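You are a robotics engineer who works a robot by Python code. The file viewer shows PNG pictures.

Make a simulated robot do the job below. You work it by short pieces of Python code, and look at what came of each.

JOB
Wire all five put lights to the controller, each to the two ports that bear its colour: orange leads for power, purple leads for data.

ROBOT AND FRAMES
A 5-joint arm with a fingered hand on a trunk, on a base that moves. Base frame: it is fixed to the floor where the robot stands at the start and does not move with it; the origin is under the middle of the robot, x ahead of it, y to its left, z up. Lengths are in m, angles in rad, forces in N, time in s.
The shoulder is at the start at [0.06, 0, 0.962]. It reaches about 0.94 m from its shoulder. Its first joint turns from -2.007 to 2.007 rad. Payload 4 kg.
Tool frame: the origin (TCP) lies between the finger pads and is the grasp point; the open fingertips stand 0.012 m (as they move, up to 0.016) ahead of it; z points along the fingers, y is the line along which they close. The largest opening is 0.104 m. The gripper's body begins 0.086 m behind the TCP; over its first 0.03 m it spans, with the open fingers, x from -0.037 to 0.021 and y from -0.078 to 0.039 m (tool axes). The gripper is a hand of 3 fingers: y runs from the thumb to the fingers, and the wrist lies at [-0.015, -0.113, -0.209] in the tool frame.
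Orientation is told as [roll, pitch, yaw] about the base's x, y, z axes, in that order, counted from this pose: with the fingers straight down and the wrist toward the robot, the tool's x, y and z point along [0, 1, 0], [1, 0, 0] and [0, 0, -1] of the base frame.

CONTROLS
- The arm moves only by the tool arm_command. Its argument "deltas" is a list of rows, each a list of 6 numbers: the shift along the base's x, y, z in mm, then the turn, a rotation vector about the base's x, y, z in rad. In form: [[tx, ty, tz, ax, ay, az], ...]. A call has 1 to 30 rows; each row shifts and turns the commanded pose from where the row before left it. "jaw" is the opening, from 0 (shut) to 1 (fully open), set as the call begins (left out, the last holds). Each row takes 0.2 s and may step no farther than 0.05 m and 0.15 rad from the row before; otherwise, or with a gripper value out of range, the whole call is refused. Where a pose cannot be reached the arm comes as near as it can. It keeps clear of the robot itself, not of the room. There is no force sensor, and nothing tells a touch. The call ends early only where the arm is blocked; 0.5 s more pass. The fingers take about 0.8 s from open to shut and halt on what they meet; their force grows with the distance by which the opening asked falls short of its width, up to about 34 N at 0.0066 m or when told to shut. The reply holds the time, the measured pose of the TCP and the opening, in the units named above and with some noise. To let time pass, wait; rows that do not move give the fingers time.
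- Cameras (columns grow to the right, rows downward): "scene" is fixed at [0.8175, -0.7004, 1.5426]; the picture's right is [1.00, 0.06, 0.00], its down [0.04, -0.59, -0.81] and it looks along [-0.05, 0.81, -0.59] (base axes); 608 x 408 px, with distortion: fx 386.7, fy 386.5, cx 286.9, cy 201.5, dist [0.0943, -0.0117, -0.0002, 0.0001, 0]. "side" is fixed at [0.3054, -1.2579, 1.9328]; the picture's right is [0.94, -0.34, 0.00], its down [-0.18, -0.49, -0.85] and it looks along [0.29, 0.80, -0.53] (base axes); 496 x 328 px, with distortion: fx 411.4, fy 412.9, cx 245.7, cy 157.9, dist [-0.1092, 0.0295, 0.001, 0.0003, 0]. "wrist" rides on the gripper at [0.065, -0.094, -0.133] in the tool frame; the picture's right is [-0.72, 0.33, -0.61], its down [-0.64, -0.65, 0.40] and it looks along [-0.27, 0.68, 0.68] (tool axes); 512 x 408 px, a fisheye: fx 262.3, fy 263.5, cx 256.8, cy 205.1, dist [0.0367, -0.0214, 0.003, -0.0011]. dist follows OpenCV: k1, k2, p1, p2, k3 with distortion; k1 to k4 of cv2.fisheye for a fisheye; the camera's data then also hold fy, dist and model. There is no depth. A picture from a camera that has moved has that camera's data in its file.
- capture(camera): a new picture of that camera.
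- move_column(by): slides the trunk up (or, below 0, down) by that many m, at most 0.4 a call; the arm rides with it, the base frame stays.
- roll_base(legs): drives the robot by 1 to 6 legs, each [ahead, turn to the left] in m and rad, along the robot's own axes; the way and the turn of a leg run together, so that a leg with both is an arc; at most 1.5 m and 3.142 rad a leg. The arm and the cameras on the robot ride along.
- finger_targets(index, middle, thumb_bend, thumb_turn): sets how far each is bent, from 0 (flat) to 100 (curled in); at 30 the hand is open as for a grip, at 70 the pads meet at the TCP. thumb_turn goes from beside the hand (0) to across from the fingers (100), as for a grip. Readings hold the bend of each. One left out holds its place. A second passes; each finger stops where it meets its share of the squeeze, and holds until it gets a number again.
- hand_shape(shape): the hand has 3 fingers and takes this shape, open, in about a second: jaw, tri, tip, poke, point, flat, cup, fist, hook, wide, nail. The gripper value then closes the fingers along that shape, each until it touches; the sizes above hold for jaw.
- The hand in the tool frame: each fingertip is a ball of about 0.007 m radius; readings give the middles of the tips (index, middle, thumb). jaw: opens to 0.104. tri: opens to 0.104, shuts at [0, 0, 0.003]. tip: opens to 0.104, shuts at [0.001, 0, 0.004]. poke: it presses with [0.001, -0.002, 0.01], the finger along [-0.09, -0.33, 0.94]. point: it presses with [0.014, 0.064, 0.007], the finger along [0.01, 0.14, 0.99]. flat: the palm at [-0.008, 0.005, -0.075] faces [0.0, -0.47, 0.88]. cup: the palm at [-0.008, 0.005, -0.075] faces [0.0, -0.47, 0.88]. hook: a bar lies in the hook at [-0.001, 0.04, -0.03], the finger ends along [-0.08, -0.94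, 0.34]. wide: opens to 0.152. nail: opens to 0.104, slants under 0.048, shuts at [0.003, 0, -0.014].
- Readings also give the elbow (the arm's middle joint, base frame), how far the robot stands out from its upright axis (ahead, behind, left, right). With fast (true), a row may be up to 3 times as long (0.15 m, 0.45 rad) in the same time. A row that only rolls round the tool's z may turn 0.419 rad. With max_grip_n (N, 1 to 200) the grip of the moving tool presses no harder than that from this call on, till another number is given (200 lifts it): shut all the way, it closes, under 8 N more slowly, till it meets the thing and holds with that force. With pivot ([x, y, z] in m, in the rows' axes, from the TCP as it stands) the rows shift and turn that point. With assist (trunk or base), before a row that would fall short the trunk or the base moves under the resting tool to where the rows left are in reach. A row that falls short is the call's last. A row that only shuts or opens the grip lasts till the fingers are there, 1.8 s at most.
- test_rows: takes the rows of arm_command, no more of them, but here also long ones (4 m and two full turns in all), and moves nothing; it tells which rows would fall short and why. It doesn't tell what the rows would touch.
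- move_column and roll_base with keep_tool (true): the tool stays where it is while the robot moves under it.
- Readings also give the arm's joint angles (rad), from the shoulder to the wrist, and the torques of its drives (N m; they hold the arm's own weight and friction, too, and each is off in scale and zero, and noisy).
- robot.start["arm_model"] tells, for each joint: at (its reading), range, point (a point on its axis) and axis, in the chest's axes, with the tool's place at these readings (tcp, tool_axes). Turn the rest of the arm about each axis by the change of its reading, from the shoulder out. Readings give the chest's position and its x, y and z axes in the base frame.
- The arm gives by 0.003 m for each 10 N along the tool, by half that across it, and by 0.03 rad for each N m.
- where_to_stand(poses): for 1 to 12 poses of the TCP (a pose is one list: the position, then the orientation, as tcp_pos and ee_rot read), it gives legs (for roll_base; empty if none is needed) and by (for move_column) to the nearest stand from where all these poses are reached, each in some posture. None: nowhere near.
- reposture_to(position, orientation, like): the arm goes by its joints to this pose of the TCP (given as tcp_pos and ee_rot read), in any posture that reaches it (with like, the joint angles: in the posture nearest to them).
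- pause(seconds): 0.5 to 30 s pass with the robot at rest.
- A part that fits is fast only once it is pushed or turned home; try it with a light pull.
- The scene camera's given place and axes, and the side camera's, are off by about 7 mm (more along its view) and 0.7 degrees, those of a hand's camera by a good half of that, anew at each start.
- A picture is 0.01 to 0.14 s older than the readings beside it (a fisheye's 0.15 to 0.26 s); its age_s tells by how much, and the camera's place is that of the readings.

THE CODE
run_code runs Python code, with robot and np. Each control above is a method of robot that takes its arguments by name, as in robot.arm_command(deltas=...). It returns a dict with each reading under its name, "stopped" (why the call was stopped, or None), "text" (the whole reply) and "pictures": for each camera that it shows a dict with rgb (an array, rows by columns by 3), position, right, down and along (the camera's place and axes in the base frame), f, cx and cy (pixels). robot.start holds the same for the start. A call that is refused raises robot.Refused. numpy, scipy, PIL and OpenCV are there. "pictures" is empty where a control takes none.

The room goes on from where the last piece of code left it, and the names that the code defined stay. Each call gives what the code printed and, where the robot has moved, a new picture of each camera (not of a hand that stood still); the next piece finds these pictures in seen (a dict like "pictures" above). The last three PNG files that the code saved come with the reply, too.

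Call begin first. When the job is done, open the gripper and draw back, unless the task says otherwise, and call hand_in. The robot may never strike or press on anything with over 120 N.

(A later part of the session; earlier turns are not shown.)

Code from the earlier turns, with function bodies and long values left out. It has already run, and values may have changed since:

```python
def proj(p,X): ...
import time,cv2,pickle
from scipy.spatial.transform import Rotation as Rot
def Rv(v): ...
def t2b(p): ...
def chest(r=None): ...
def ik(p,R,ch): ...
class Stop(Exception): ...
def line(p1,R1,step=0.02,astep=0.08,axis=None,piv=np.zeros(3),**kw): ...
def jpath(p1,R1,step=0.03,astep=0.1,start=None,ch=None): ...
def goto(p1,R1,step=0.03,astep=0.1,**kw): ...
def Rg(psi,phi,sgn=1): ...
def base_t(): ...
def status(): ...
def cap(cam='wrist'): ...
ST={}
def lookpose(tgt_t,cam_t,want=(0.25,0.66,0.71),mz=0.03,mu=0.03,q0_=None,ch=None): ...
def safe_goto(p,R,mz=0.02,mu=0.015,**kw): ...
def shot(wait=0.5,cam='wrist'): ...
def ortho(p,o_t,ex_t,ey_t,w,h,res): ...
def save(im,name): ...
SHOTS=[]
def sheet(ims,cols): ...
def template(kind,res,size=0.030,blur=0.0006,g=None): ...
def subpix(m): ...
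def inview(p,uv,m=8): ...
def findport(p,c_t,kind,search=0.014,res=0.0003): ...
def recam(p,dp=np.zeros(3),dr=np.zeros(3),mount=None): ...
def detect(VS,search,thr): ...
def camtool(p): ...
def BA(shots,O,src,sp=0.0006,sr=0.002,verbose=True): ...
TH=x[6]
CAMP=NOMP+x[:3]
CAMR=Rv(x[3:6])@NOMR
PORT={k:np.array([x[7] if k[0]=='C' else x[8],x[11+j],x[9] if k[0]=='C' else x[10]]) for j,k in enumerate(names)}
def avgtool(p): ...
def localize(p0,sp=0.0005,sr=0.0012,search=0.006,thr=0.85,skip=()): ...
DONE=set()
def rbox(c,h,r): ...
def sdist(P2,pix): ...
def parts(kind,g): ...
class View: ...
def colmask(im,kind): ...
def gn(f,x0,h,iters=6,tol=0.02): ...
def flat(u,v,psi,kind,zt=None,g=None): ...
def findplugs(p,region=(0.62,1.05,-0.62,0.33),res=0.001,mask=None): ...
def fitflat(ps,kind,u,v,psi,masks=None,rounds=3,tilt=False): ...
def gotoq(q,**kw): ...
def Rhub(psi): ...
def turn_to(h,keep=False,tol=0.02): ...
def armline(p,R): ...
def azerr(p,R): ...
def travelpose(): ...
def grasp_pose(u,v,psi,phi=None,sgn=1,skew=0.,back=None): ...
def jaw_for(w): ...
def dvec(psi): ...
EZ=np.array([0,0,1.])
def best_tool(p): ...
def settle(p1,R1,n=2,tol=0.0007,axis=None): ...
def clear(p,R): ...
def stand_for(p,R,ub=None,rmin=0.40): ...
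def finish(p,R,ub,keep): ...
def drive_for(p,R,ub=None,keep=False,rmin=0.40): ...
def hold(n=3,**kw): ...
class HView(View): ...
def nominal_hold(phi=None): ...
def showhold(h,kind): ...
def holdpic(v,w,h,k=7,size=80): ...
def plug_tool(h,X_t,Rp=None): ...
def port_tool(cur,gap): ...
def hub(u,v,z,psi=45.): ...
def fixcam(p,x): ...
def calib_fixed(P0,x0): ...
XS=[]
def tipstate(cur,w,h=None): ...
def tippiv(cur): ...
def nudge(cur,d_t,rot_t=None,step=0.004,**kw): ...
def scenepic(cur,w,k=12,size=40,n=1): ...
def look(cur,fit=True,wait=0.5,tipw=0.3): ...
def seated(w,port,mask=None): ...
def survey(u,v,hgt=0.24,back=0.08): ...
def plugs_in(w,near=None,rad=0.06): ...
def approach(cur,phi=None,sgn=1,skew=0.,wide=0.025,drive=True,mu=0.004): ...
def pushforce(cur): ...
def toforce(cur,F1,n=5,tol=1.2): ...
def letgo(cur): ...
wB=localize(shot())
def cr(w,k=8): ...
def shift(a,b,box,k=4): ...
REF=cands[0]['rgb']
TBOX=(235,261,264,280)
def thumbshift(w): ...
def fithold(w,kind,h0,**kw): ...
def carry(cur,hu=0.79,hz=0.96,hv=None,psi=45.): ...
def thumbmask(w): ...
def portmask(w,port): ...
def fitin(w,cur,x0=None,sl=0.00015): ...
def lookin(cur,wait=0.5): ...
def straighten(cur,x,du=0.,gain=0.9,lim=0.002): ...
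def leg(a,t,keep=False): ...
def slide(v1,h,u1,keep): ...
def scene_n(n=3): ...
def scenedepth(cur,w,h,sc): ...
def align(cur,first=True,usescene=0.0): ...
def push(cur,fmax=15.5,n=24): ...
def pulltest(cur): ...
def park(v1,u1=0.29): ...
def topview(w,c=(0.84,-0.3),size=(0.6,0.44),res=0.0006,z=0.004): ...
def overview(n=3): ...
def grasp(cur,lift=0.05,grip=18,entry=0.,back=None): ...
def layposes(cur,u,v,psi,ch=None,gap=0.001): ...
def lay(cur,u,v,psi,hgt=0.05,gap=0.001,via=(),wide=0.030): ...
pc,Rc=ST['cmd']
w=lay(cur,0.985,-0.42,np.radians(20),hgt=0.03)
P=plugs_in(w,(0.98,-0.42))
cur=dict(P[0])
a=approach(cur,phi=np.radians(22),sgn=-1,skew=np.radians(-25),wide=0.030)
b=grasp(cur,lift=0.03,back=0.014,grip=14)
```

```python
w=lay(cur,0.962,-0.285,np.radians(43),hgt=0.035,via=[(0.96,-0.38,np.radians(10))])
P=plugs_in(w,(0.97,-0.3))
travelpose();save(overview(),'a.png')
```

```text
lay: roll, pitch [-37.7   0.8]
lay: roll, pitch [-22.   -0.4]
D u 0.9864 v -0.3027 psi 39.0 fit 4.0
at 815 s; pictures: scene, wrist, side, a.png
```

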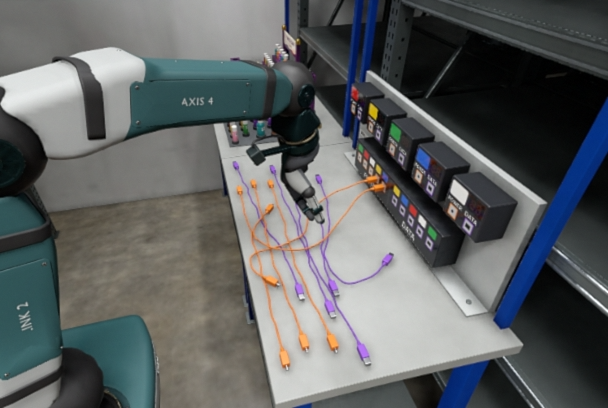

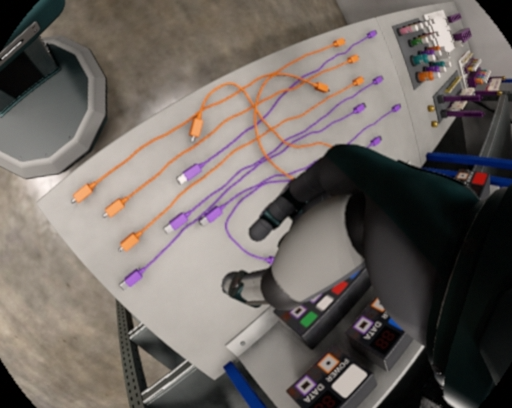

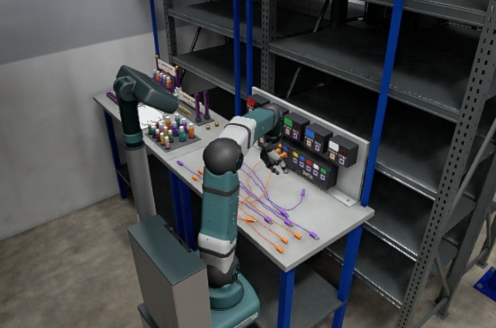

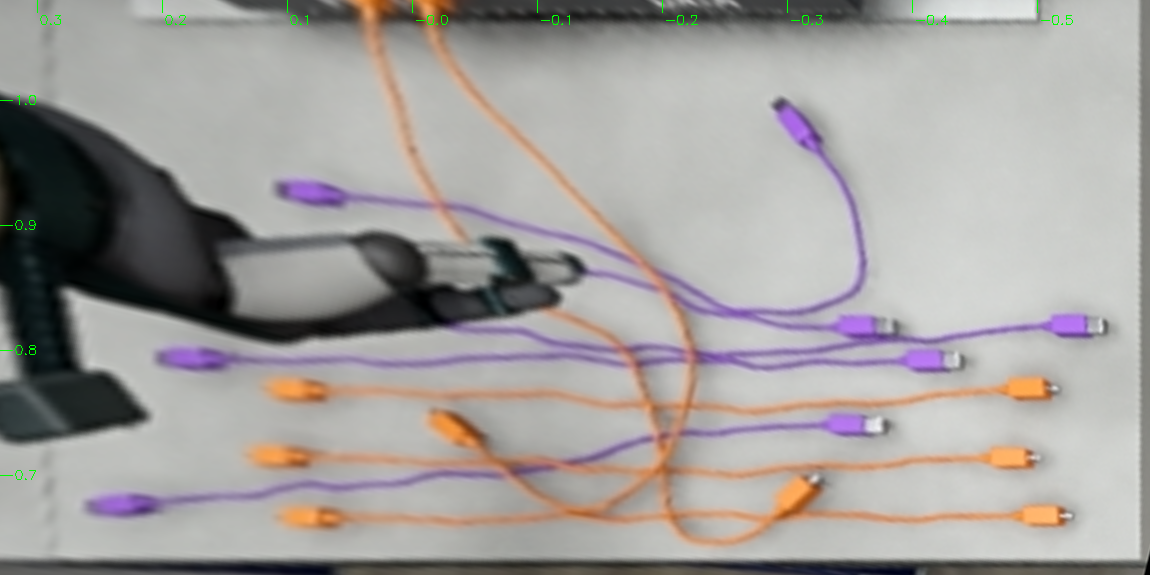

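```python
lib=r'''
def carry(cur,hu=0.81,hz=0.96,hv=None,psi=None):
    p,R=port_tool(cur,0.0);ub,v1=stand_for(p,R);v0=base_t()[1]
    if hv is None: hv=PORT[cur['port']][1]
    lo,hi=max(v0,v1)-0.43,min(v0,v1)+0.43
    if lo>hi: hv=(lo+hi)/2;hu=min(hu,0.78)
    else: hv=np.clip(hv,lo,hi)
    if psi is None: psi=np.clip(np.degrees(cur['psi'])/2,0,45)
    print('hub',hu,round(hv,3),'stand from %.2f to %.2f'%(v0,v1))
    hub(hu,hv,hz,psi);drive_for(p,R,keep=True)
'''
open('lib26.py','w').write(lib);exec(lib)
cur=dict(P[0]);cur['port']='Cy_D'
a=approach(cur);b=grasp(cur);save(np.hstack([a,b]),'a.png')
carry(cur,hu=0.84,hv=-0.15);save(align(cur),'b.png')
```

```text
stand [ 0.2858 -0.3013 -0.0221] wanted 0.290 -0.307 az err deg -0.14
hover fit [ 0.9863 -0.3025  0.6826] psi 39.1 e 3.6 moved mm [-0.1  0.2]
before closing: off mm [ 0.5 -0.6  2.6] [ 0.5 -0.5  0.4] w 0.0221 tq [-0.67, -16.27, -5.45, -0.87, 0.02]
held width 0.0107 [[0.0014, 0.012, 0.0039], [-0.0078, -0.0027, -0.0572], [-0.0003, -0.0128, 0.0032]]
hold shoulder [ 0.03 -0.76  0.15] tip [12.03 -0.77 -0.11] roll,pitch,yaw [-1.9  1.3 -0.1] fit 3.6
hub 0.84 -0.054 stand from -0.30 to 0.38
stand [0.2956 0.3678 0.0439] wanted 0.297 0.376 az err deg -0.09
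tip [-20.92   0.36   0.45] ang [-1.   1.2 -0.2] | by hand [-21.53   0.04   0.34] | fit 2.6 n10 lag [0.5 0.4 0.5] tq [-0.4, -24.06, -8.39, -1.0, 0.02] w 0.0114
tip [-12.55   1.08   0.89] ang [ 0.1 -0.2  0.4] | by hand [-12.42   0.53   0.56] | fit 3.9 n10 lag [0.1 1.  1. ] tq [-0.34, -24.14, -8.46, -1.0, 0.0] w 0.0114
hold shoulder [ 0.53 -0.16  0.68] tip [12.52  0.11  0.29] roll,pitch,yaw [-2.2  1.9  1.3] thumb -2.43
scene depth shift -0.25 mm n 50 rms 3.3 [78.  1.]
tip [-1.96 -1.19  0.08] ang [ 0.2 -0.3  0.7] | by hand [-1.96 -1.19  0.08] | fit 0.0 n9 lag [ 1.1 -0.2  1.1] tq [-0.35, -24.52, -8.54, -1.01, 0.01] w 0.0114
tip [-2.67 -0.07 -0.07] ang [ 0.2 -0.3  0.7] | by hand [-2.67 -0.07 -0.07] | fit 0.0 n9 lag [1.  0.2 1. ] tq [-0.41, -24.1, -8.73, -0.98, 0.02] w 0.0113
at 928 s; pictures: scene, wrist, side, a.png, b.png
```

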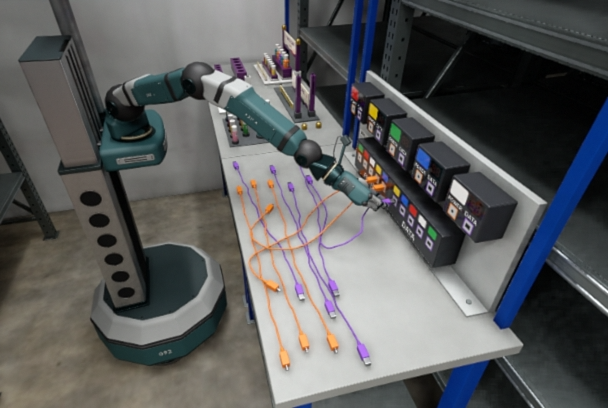

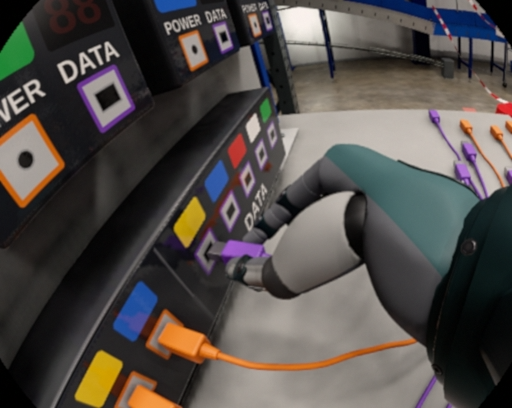

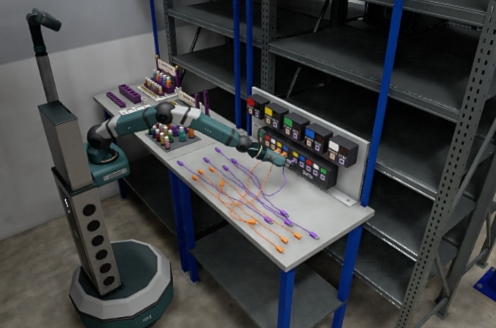

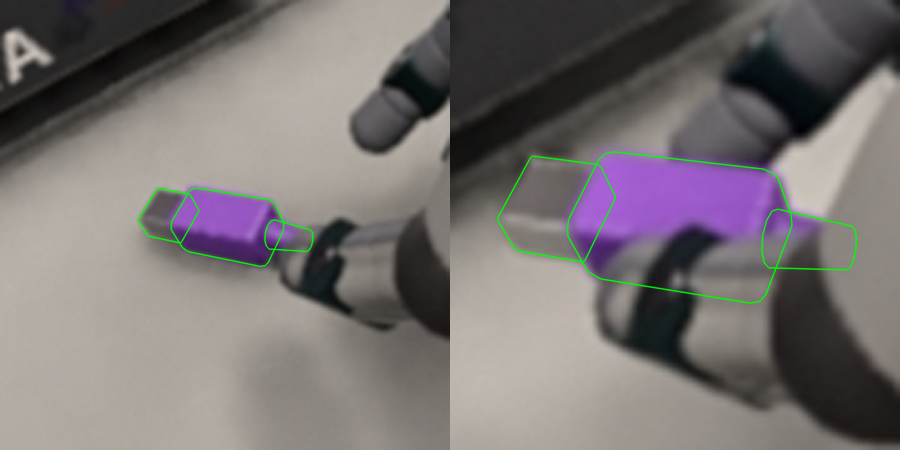

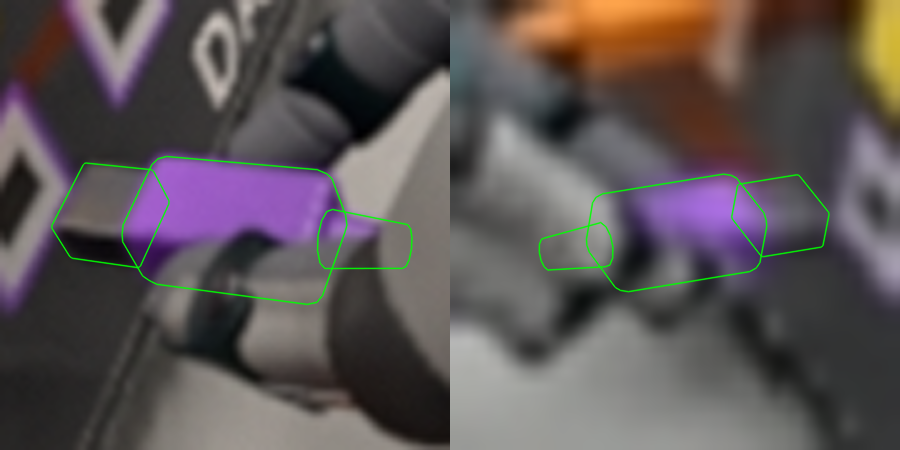

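```python
pics=push(cur,fmax=12);save(sheet(pics,4),'a.png')
```

```text
depth -0.62 off [-0.06  0.04] ang [5.  0.1 1.4] F 2.7 fit 3.5 | ymid-thumb 3.13 thumb -2.70 | hold shoulder [0.26 0.02 0.27] tip [12.24  0.41 -0.2 ] roll,pitch,yaw [2.6 2.3 1.9] w 0.0122
depth 0.50 off [-0.04  0.04] ang [-1.2  0.7  4. ] F 1.4 fit 3.0 | ymid-thumb 3.05 thumb -1.96 | hold shoulder [ 1.44 -0.    0.31] tip [13.39  0.93 -0.35] roll,pitch,yaw [-3.5  3.1  4.5] w 0.0114
depth 1.99 off [-0.02  0.01] ang [ 2.3 -2.4 -1.5] F 1.9 fit 2.6 | ymid-thumb 3.56 thumb -2.70 | hold shoulder [ 0.7  -1.39  0.21] tip [12.7  -1.61  0.25] roll,pitch,yaw [-0.3 -0.2 -1.1] w 0.0118
depth 2.76 off [-0.02  0.02] ang [0.7 0.5 1. ] F 5.2 fit 2.4 | ymid-thumb 3.36 thumb -2.13 | hold shoulder [ 0.17 -1.13 -0.37] tip [12.15 -0.85 -0.93] roll,pitch,yaw [-1.9  2.7  1.3] w 0.0116
depth 3.20 off [-0.01  0.01] ang [-2.2  2.2  4.4] F 9.0 fit 2.8 | ymid-thumb 2.85 thumb -1.12 | hold shoulder [ 1.43 -0.47  1.24] tip [13.35  0.52  0.27] roll,pitch,yaw [-4.7  4.7  4.7] w 0.0116
depth 5.46 off [-0.01  0.01] ang [ 0.5  0.3 -0.3] F 6.2 fit 2.3 | ymid-thumb 2.72 thumb -1.07 | hold shoulder [ 1.33 -1.95  0.39] tip [13.32 -1.97 -0.16] roll,pitch,yaw [-2.1  2.6 -0.1] w 0.0122
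depth 6.49 off [-0.01  0.01] ang [ 1.8  1.2 -0.3] F 4.8 fit 2.5 | ymid-thumb 2.59 thumb -0.72 | hold shoulder [ 1.09 -2.13  0.53] tip [13.07 -2.15 -0.2 ] roll,pitch,yaw [-0.9  3.5 -0.1] w 0.011
depth 6.56 off [-0.01  0.01] ang [ 2.1  0.4 -2. ] F 7.0 fit 2.4 | ymid-thumb 2.67 thumb -1.25 | hold shoulder [ 0.11 -2.18 -0.12] tip [12.09 -2.56 -0.69] roll,pitch,yaw [-0.6  2.7 -1.8] w 0.011
depth 6.68 off [-0.01  0.01] ang [ 2.3  0.3 -2.2] F 8.8 fit 2.7 | ymid-thumb 2.14 thumb -0.92 | hold shoulder [-0.28 -2.02  0.12] tip [11.7  -2.45 -0.44] roll,pitch,yaw [-0.4  2.7 -2. ] w 0.0111
depth 7.12 off [-0.02  0.01] ang [ 2.5  0.8 -1.3] F 9.7 fit 2.6 | ymid-thumb 2.96 thumb -1.61 | hold shoulder [-0.81 -1.85 -0.42] tip [11.17 -2.06 -1.11] roll,pitch,yaw [-0.6  3.3 -1. ] w 0.0112
depth 7.71 off [-0.01  0.01] ang [ 2.3  1.1 -1. ] F 11.1 fit 2.7 | ymid-thumb 2.62 thumb -1.46 | hold shoulder [-1.22 -1.6  -0.3 ] tip [10.76 -1.77 -1.06] roll,pitch,yaw [-0.8  3.6 -0.8] w 0.0113
depth 8.29 off [-0.01  0.01] ang [ 2.3  1.6 -0.5] F 13.1 fit 3.0 | ymid-thumb 2.62 thumb -1.71 | hold shoulder [-1.83 -1.23 -0.25] tip [10.14 -1.3  -1.11] roll,pitch,yaw [-0.8  4.1 -0.3] w 0.0116
push ends: ok False force 13.1 [[0.0014, 0.0114, 0.0025], [-0.0077, -0.0019, -0.0587], [0.0015, -0.0114, 0.0035]]
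at 942 s; pictures: scene, wrist, side, a.png
```

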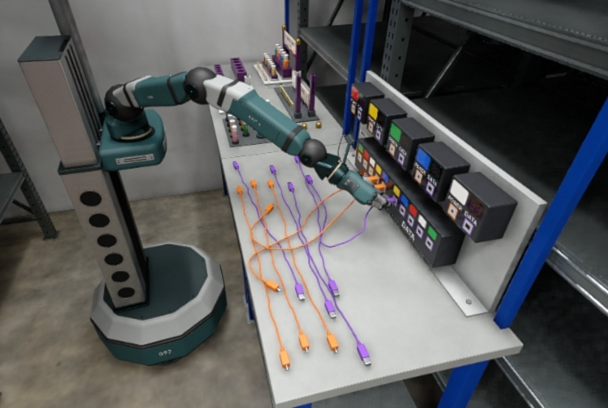

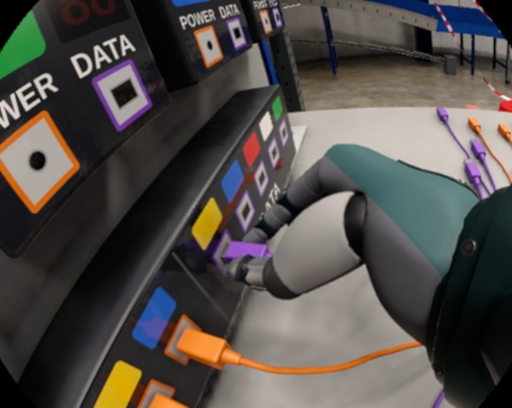

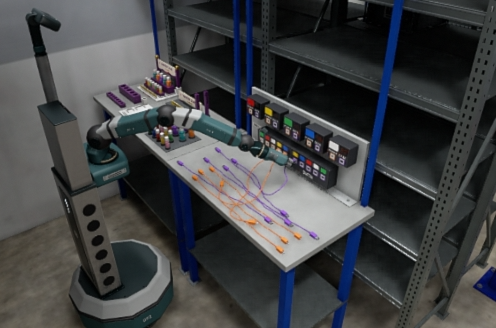

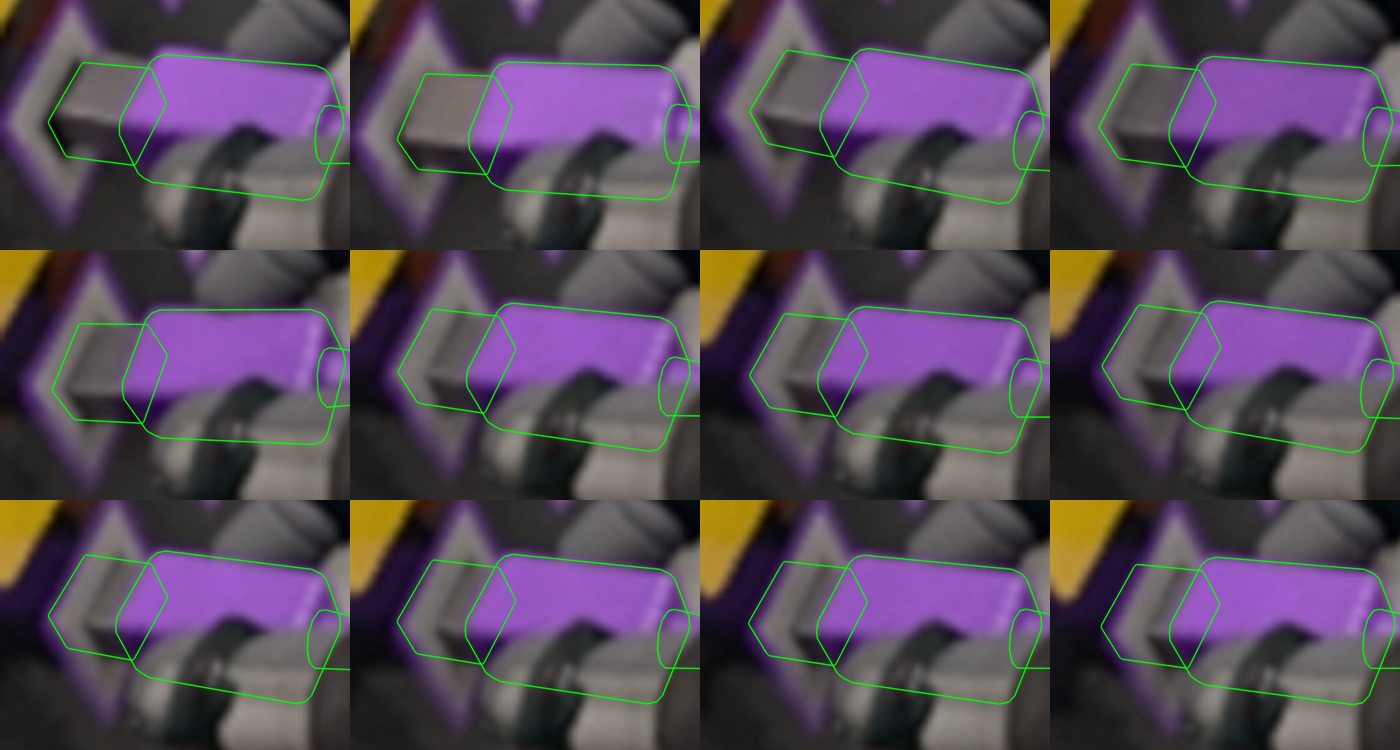

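```python
pics=push(cur,fmax=17.5);save(sheet(pics,4),'a.png')
if cur['ok'] and pulltest(cur): save(letgo(cur),'b.png')
```

```text
depth 8.86 off [-0.01  0.01] ang [ 2.8  1.5 -0.4] F 11.5 fit 2.8 | ymid-thumb 2.90 thumb -1.85 | hold shoulder [-1.43 -1.31 -0.23] tip [10.54 -1.35 -1.08] roll,pitch,yaw [-0.3  4.  -0.2] w 0.0122
depth 11.75 off [-0.02  0.02] ang [3.4 0.5 0.7] F 10.1 fit 3.3 | ymid-thumb 3.05 thumb -1.78 | hold shoulder [-1.3  -1.24 -0.27] tip [10.68 -1.07 -0.91] roll,pitch,yaw [0.4 3.1 0.8] w 0.0122
depth 12.65 off [-0.03  0.02] ang [ 3.5 -0.3  1.6] F 11.2 fit 3.3 | ymid-thumb 3.25 thumb -1.83 | hold shoulder [-1.32 -1.14 -0.33] tip [10.67 -0.78 -0.82] roll,pitch,yaw [0.5 2.4 1.7] w 0.0123
depth 12.74 off [-0.03  0.02] ang [ 4.  -0.5  1.8] F 13.7 fit 3.5 | ymid-thumb 3.43 thumb -2.00 | hold shoulder [-1.65 -1.09 -0.44] tip [10.34 -0.68 -0.88] roll,pitch,yaw [0.9 2.1 1.9] w 0.0121
push ends: ok True force 13.7 [[0.0012, 0.0113, 0.0027], [-0.0077, -0.0019, -0.0587], [0.0013, -0.0119, 0.0032]]
depth 12.51 off [-0.01  0.01] ang [ 4.  -2.8  0.6] F -3.2 fit 3.6 | ymid-thumb 3.11 thumb -1.21 | hold shoulder [ 0.91 -1.81  0.84] tip [12.91 -1.63  0.88] roll,pitch,yaw [ 1.1 -0.2  0.8] w 0.012
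pull -2.4 N holds True
Cy_D shoulder off mm [-0.34 -0.05  0.04] deg [ 3.  -1.2 -0.2] fit 3.6
at 954 s; pictures: scene, wrist, side, a.png, b.png
```

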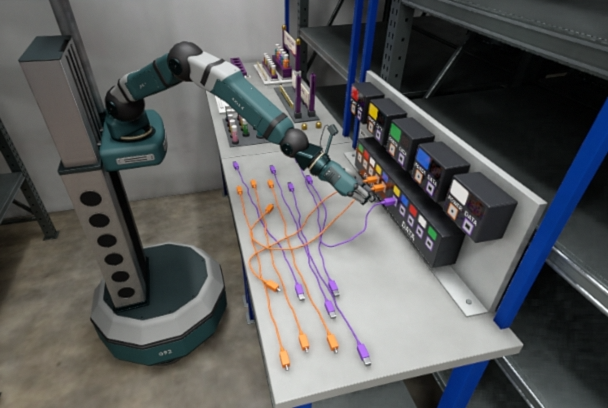

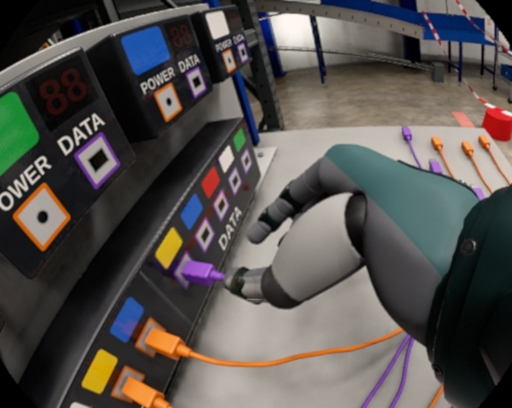

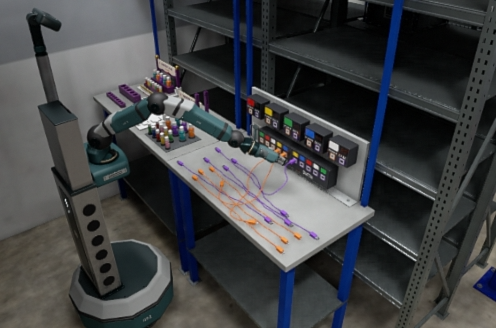

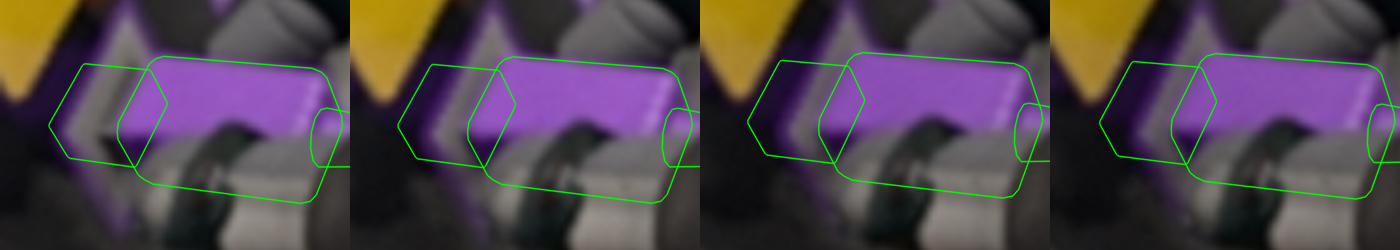

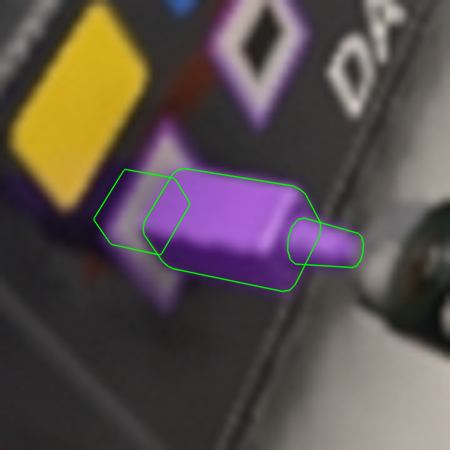

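```python
def away():
    pc,Rc=ST['cmd'];line(pc+t2b([-0.06,0,0.05]),Rc)
away();park(-0.38);w=survey(0.84,-0.34,hgt=0.26);P=plugs_in(w);save(topview(w,(0.85,-0.33),(0.55,0.44)),'a.png')
```

```text
look q [0.077  0.0755 2.2082 0.9439 1.1024] cam [ 0.7602 -0.3459  1.1095] dist 0.272 dir [0.3511 0.6621 0.6621] clear [0.075 0.264]
P u 0.7682 v -0.5078 psi -88.4 fit 4.2
P u 0.7123 v -0.4937 psi -90.4 fit 3.8
P u 0.6915 v -0.3341 psi -50.0 fit 4.2
D u 0.8164 v -0.3739 psi -90.9 fit 4.6
D u 0.8173 v -0.5404 psi -90.5 fit 3.4
D u 0.7896 v -0.4266 psi -90.6 fit 3.6
D u 0.7386 v -0.3654 psi -90.2 fit 3.8
at 980 s; pictures: scene, wrist, side, a.png
```

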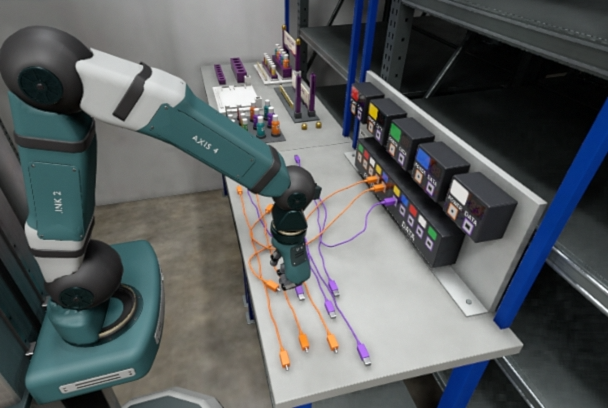

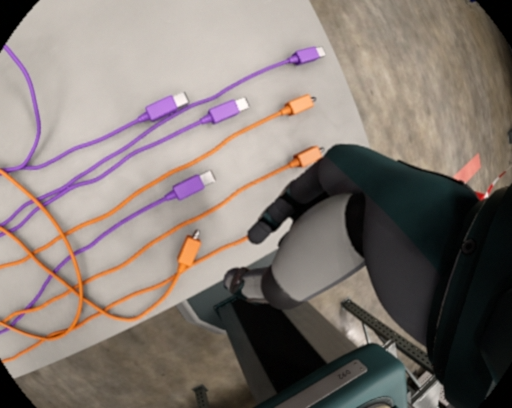

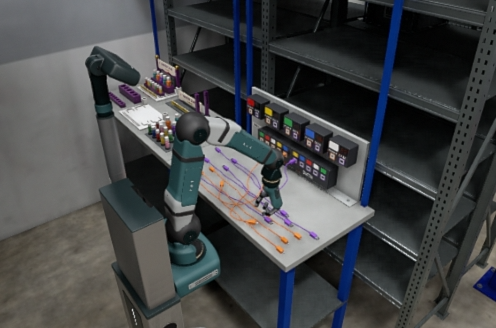

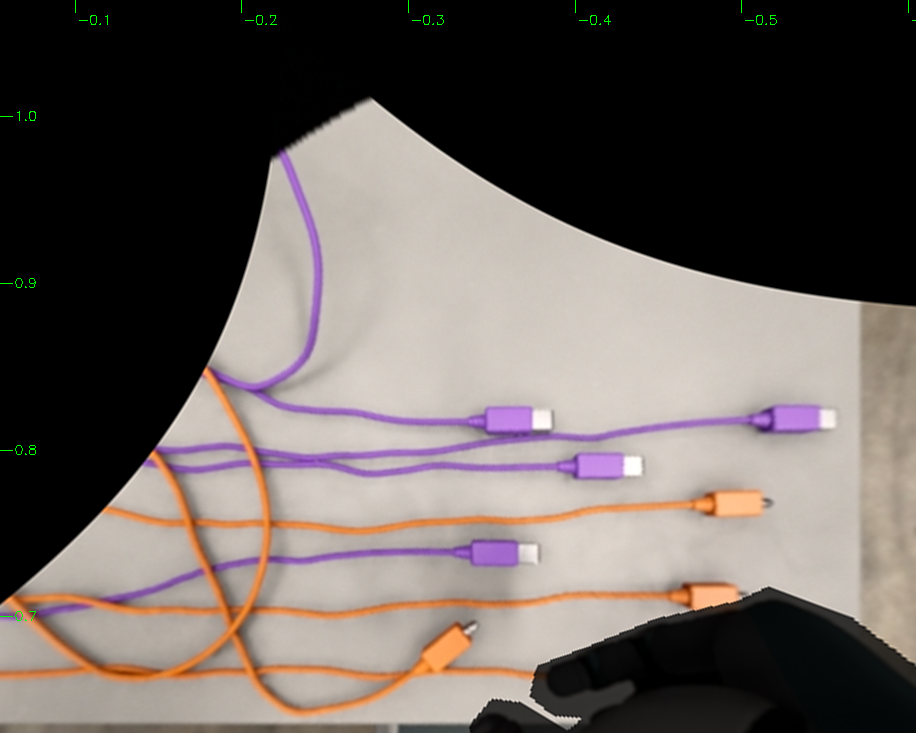

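```python
cur=dict(kind='D',u=0.8164,v=-0.3739,psi=np.radians(-90.9),dz=0.0008)
a=approach(cur,phi=0.,sgn=-1,wide=0.022);b=grasp(cur,lift=0.03,back=0.018)
save(np.hstack([a,b]),'a.png')
```

```text
stand [ 0.2501 -0.3889  0.2519] wanted 0.243 -0.365 az err deg 1.43
hover fit [ 0.8174 -0.3742 -1.5989] psi -91.6 e 4.5 moved mm [ 1.  -0.3]
before closing: off mm [-0.   0.6  2.9] [-0.3 -1.3 -0.7] w 0.0198 tq [-0.6, -14.05, -6.09, -0.76, 0.06]
held width 0.0083 [[0.0028, 0.0106, 0.004], [-0.0085, -0.0023, -0.0589], [-0.0002, -0.0115, 0.0035]]
at 997 s; pictures: scene, wrist, side, a.png
```

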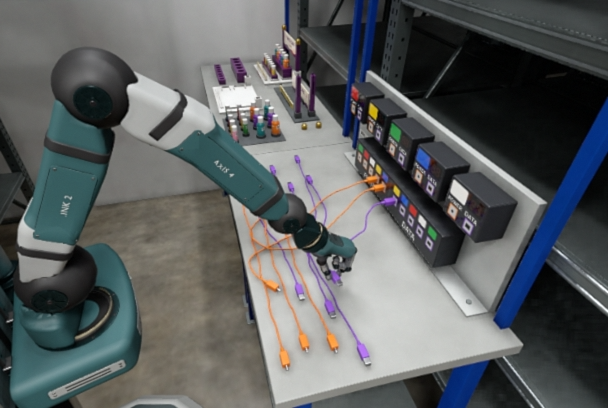

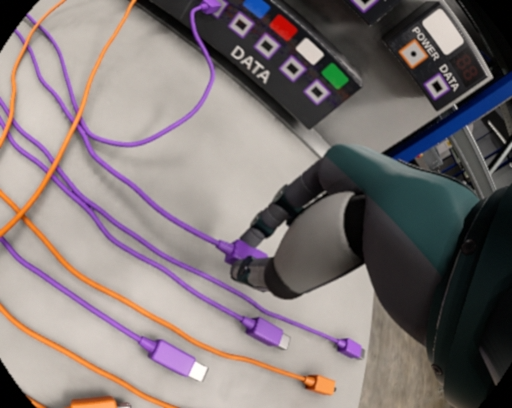

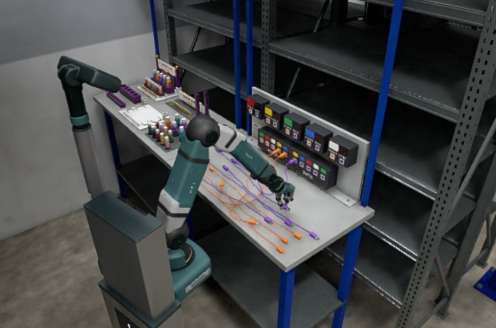

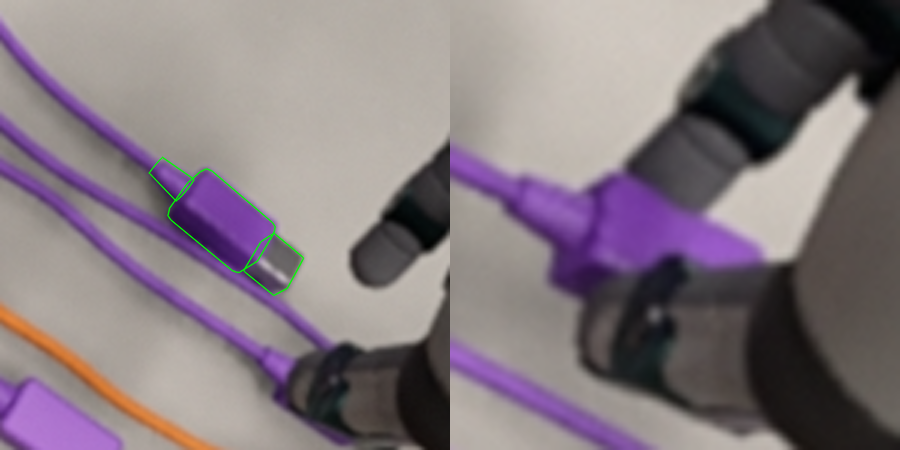

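```python
lib=r'''
def refit_any(cur):
    w=localize(shot());SHOTS.pop();h0=cur['h'];best=None;pc=np.array([-cur['back'],0,0.003])
    for a,b in ((0,0),(0.25,0),(-0.25,0),(0,0.25),(0,-0.25)):
        Rh=h0[1]@Rv([0,a,b]);hs=(h0[0]+h0[1]@pc-Rh@pc,Rh)
        try: h,e,v,sd=fithold(w,cur['kind'],hs,prior=h0,sy=0.0004,sa=0.35,sp=0.003,tipw=0.04)
        except Exception as ex: continue
        if best is None or e<best[1]: best=(h,e,v)
    h,e,v=best;print('in hand: change roll,pitch,yaw',Rot.from_matrix(h0[1].T@h[1]).as_euler('xyz',degrees=True).round(1),'shift',(h0[1].T@(h[0]-h0[0])*1000).round(1),'fit %.1f'%e)
    return h,holdpic(v,w,h,k=5,size=90)[:,:450]
'''
open('lib27.py','w').write(lib);exec(lib)
h,a=refit_any(cur);save(a,'a.png')
```

```text
in hand: change roll,pitch,yaw [-2.8 -1.  10.7] shift [-0.8  4.1  0. ] fit 2.9
at 997 s; pictures: scene, wrist, side, a.png
```

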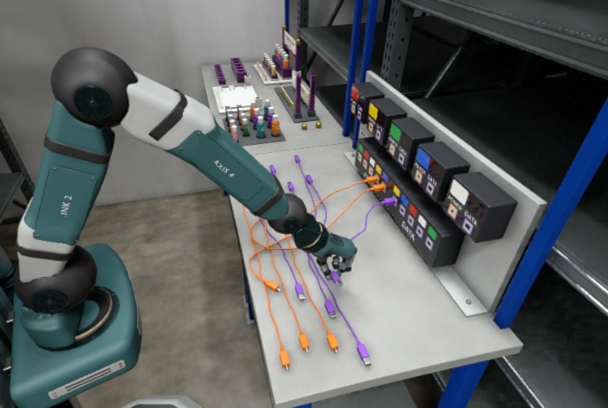

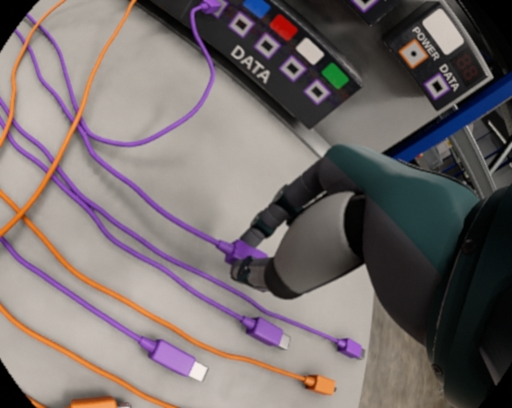

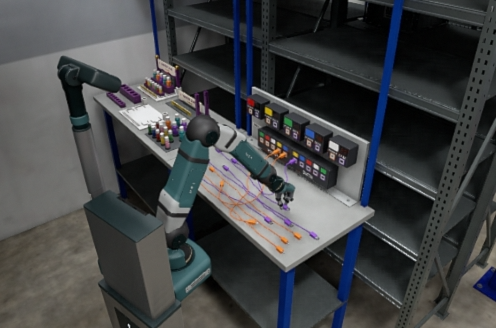

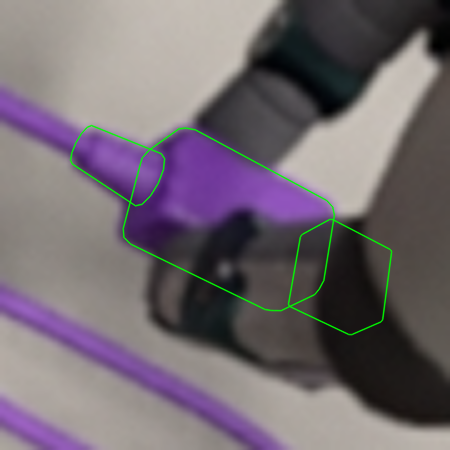

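```python
cur['h']=h;D_=np.radians
w=lay(cur,0.955,-0.305,D_(43),hgt=0.035,via=[(0.86,-0.475,D_(-70)),(0.93,-0.44,D_(-20)),(0.955,-0.37,D_(15))])
P=plugs_in(w,(0.97,-0.31))
travelpose();save(overview(),'a.png')
```

```text
lay: roll, pitch [-40.8   2.5]
lay: roll, pitch [-24.4  -3.8]
lay: roll, pitch [-37.8  -1. ]
lay: roll, pitch [-40.2   0.7]
D u 0.9706 v -0.3329 psi 13.2 fit 4.1
at 1020 s; pictures: scene, wrist, side, a.png
```

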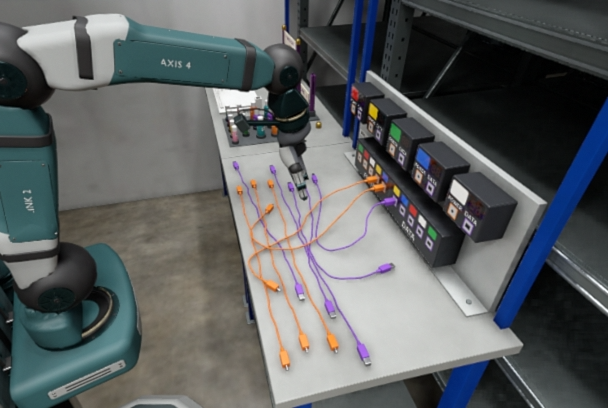

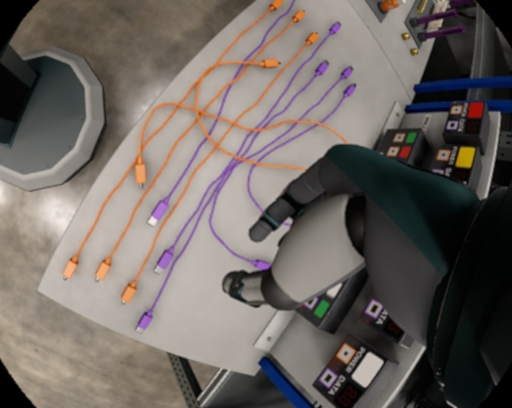

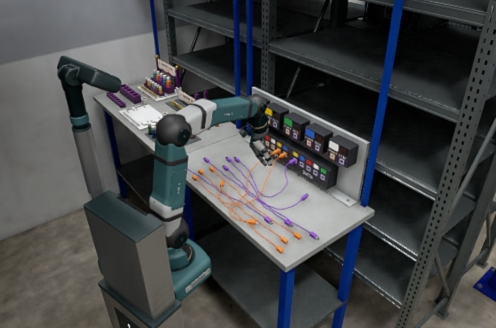

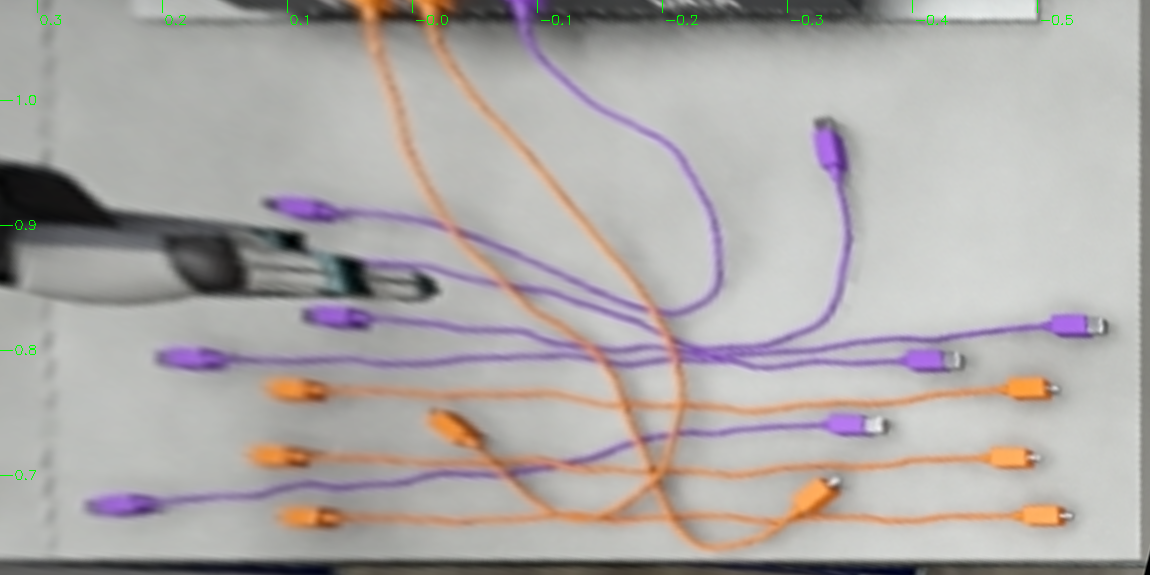

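```python
lib=r'''
import io,contextlib
def quiet(f,*a,**k):
    b=io.StringIO()
    try:
        with contextlib.redirect_stdout(b): r=f(*a,**k)
    except BaseException:
        print(b.getvalue());raise
    return r,b.getvalue()
def seat(cur,fmax=17.5):
    pics,t=quiet(push,cur,fmax)
    L=t.strip().split('\n');print('  '+' | '.join('%s %s %sN'%(l.split()[1],l[l.index('ang')+4:l.index(']',l.index('ang'))+1].replace('  ',' '),l.split(' F ')[1].split()[0]) for l in L if l.startswith('depth')));print(L[-1]);print(L[0][L[0].index('ymid'):][:40] if 'ymid' in L[0] else L[0])
    if not cur['ok']: save(sheet(pics[-8:],4),'fail.png');return None
    ok,t=quiet(pulltest,cur);print(t[:60].strip(),'...',t.strip().split('\n')[-1])
    if not ok: return None
    b=letgo(cur);pickle.dump(dict(DONE=DONE,PORT=PORT,TH=TH,CAMP=CAMP,CAMR=CAMR,XS=XS,REF=REF),open('state.pkl','wb'));return b
def plugin(cur,pick=True,**kw):
    ims=[]
    if pick:
        ims.append(approach(cur));ims.append(grasp(cur));save(np.hstack(ims),'a.png')
    carry(cur,**kw)
    a,t=quiet(align,cur);L=t.strip().split('\n');print('\n'.join(l[:75] for l in L if not l.startswith('tip')));print(L[-1][:50]);ims.append(a)
    if abs(cur['s'])>0.002 or np.abs(cur['tip'][1:]).max()>0.0009: save(np.hstack(ims),'a.png');print('CHECK before pushing');return
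    b=seat(cur)
    if b is not None: ims.append(b)
    im=np.hstack(ims);save(cv2.resize(im,None,fx=0.6,fy=0.6,interpolation=cv2.INTER_AREA),'a.png')
'''
open('lib28.py','w').write(lib);exec(lib)
cur=dict(P[0]);cur['port']='Cb_D';plugin(cur,hu=0.85,hv=-0.25)
```

```text
stand [ 0.2904 -0.0277 -0.0541] wanted 0.290 -0.032 az err deg -0.15
hover fit [ 0.9707 -0.3333  0.2148] psi 12.3 e 3.8 moved mm [ 0.  -0.4]
before closing: off mm [-0.2  0.2  3.2] [-1.4  1.   0.2] w 0.0243 tq [-0.54, -18.89, -6.02, -1.0, 0.0]
held width 0.0083 [[0.0034, 0.0098, 0.0038], [-0.0103, -0.002, -0.0598], [0.0035, -0.0143, 0.0031]]
hold shoulder [ 4.19 -0.67  0.11] tip [16.19 -0.6  -0.22] roll,pitch,yaw [0.  1.6 0.4] fit 3.5
hub 0.85 -0.083 stand from -0.03 to 0.35
stand [ 0.3065  0.3497 -0.0271] wanted 0.302 0.347 az err deg -0.43
hold shoulder [ 2.42  1.86 -0.9 ] tip [14.36  2.83 -1.56] roll,pitch,yaw [-
scene depth shift -2.25 mm n 50 rms 3.9 [83.  6.]
tip [-2.92  0.32 -0.07] ang [ 1.  -0.6  1.5] | by 
CHECK before pushing
at 1101 s; pictures: scene, wrist, side, a.png
```

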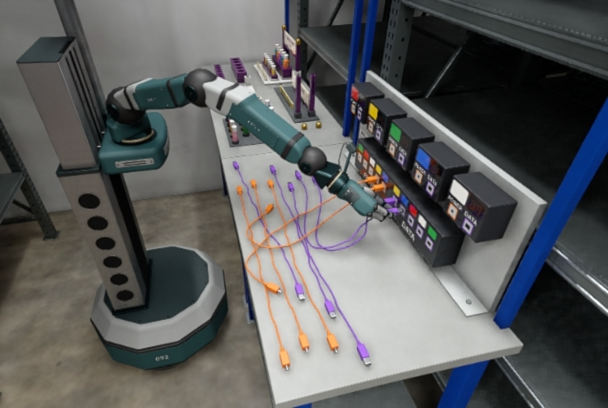

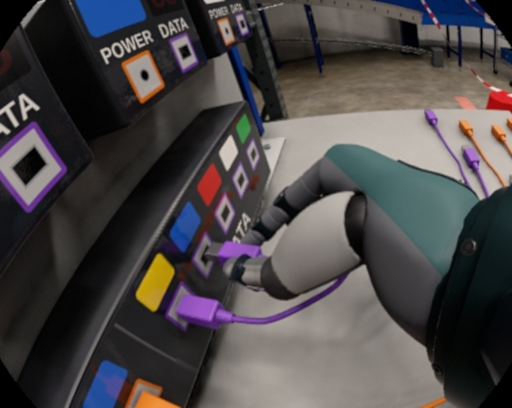

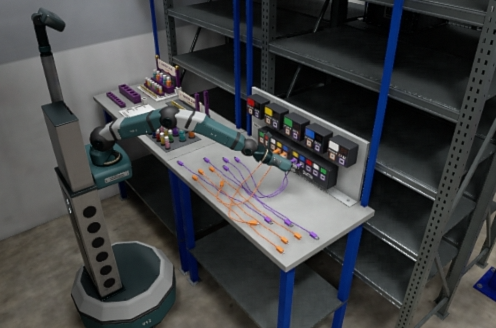

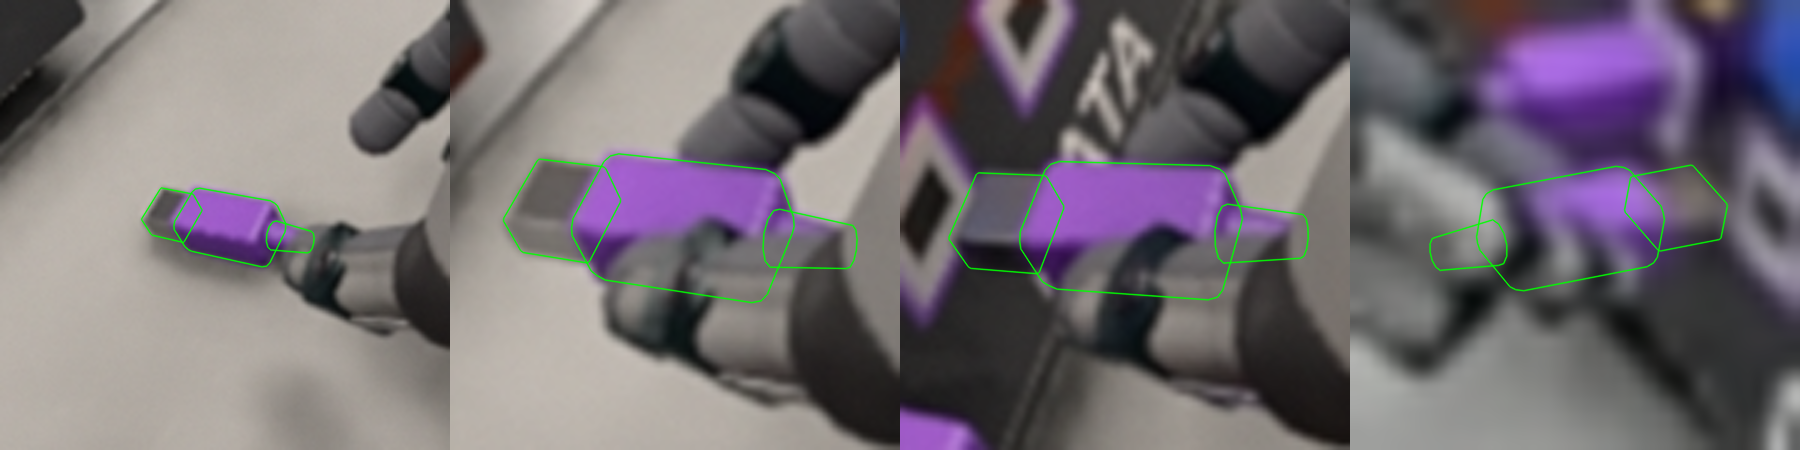

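```python
w=localize(shot());SHOTS.pop();tp,tR=w['tool2'];c0=np.array([0.001,-0.016,-0.004])
JT=np.array([proj(w,tp+tR@(c0+e*0.001))-proj(w,tp+tR@c0) for e in np.eye(3)]).T;print(JT)
lib=r'''
def thumbshift(w):
    x0,y0,x1,y1=TBOX;g=lambda im:cv2.cvtColor(im,cv2.COLOR_RGB2GRAY).astype(np.float32)
    x,y,v=subpix(cv2.matchTemplate(g(w['rgb'])[y0-10:y1+10,x0-10:x1+10],g(REF)[y0:y1,x0:x1],cv2.TM_CCOEFF_NORMED))
    d=np.array([x-10,y-10],float);a=np.linalg.solve(JT[:,:2],d);w['thumbx']=a[0]
    return d,a[1]*0.001,v
'''
open('lib29.py','w').write(lib);exec(lib)
print(thumbshift(w),w['thumbx'],thumbshift(wB),wB['thumbx'],ST['r']['fingertips'])
nudge(cur,[-0.015,0,0]);save(align(cur,first=False,usescene=0.5),'a.png')
```

```text
[[-1.182   0.5702 -0.9061]
 [-0.8981 -1.2657  0.3544]]
(array([-4.4586,  1.6867]), np.float64(-0.002986921078330081), 0.9414281249046326) 2.3313646337154386 (array([-1.9158,  4.8828]), np.float64(-0.003730953703092113), 0.9457489848136902) -0.17887999649750755 [[0.002, 0.0102, 0.004], [-0.0103, -0.002, -0.0598], [0.0024, -0.0137, 0.0033]]
tip [-17.35  -3.48  -0.31] ang [ 3.1 -1.2 -3.6] | by hand [-17.96  -0.68  -0.7 ] | fit 4.0 n8 lag [ 0.9 -0.7 -0.2] tq [-0.36, -24.39, -8.67, -0.98, 0.02] w 0.0086
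tip [-12.75   2.4    0.88] ang [ 0.8 -1.   1.2] | by hand [-12.6    1.11   0.04] | fit 4.5 n8 lag [ 0.3  0.4 -0.1] tq [-0.38, -24.25, -8.59, -1.0, 0.02] w 0.0086
hold shoulder [ 3.04  0.89 -0.04] tip [15.03  1.4  -0.17] roll,pitch,yaw [0.6 0.6 2.4] thumb -2.93
scene depth shift -2.25 mm n 53 rms 2.8 [79.  3.]
tip [-1.96  0.12  0.68] ang [ 0.8 -1.5  1.4] | by hand [-1.96  0.12  0.68] | fit 0.0 n7 lag [1.3 0.5 0.4] tq [-0.38, -24.62, -8.57, -1.01, 0.03] w 0.0086
tip [-2.04  0.14  0.62] ang [ 0.8 -1.5  1.4] | by hand [-2.04  0.14  0.62] | fit 0.0 n7 lag [1.8 0.6 0.7] tq [-0.37, -24.58, -8.73, -1.01, 0.01] w 0.0086
tip [-3.13 -0.77  0.46] ang [ 0.8 -1.5  1.3] | by hand [-3.13 -0.77  0.46] | fit 0.0 n7 lag [ 1.3 -0.2  0.9] tq [-0.4, -24.52, -8.7, -0.98, 0.03] w 0.0086
tip [-2.76  0.14 -0.79] ang [ 0.8 -1.5  1.3] | by hand [-2.76  0.14 -0.79] | fit 0.0 n7 lag [ 1.6  0.3 -0. ] tq [-0.4, -24.58, -8.73, -1.03, 0.01] w 0.0086
at 1109 s; pictures: scene, wrist, side, a.png
```

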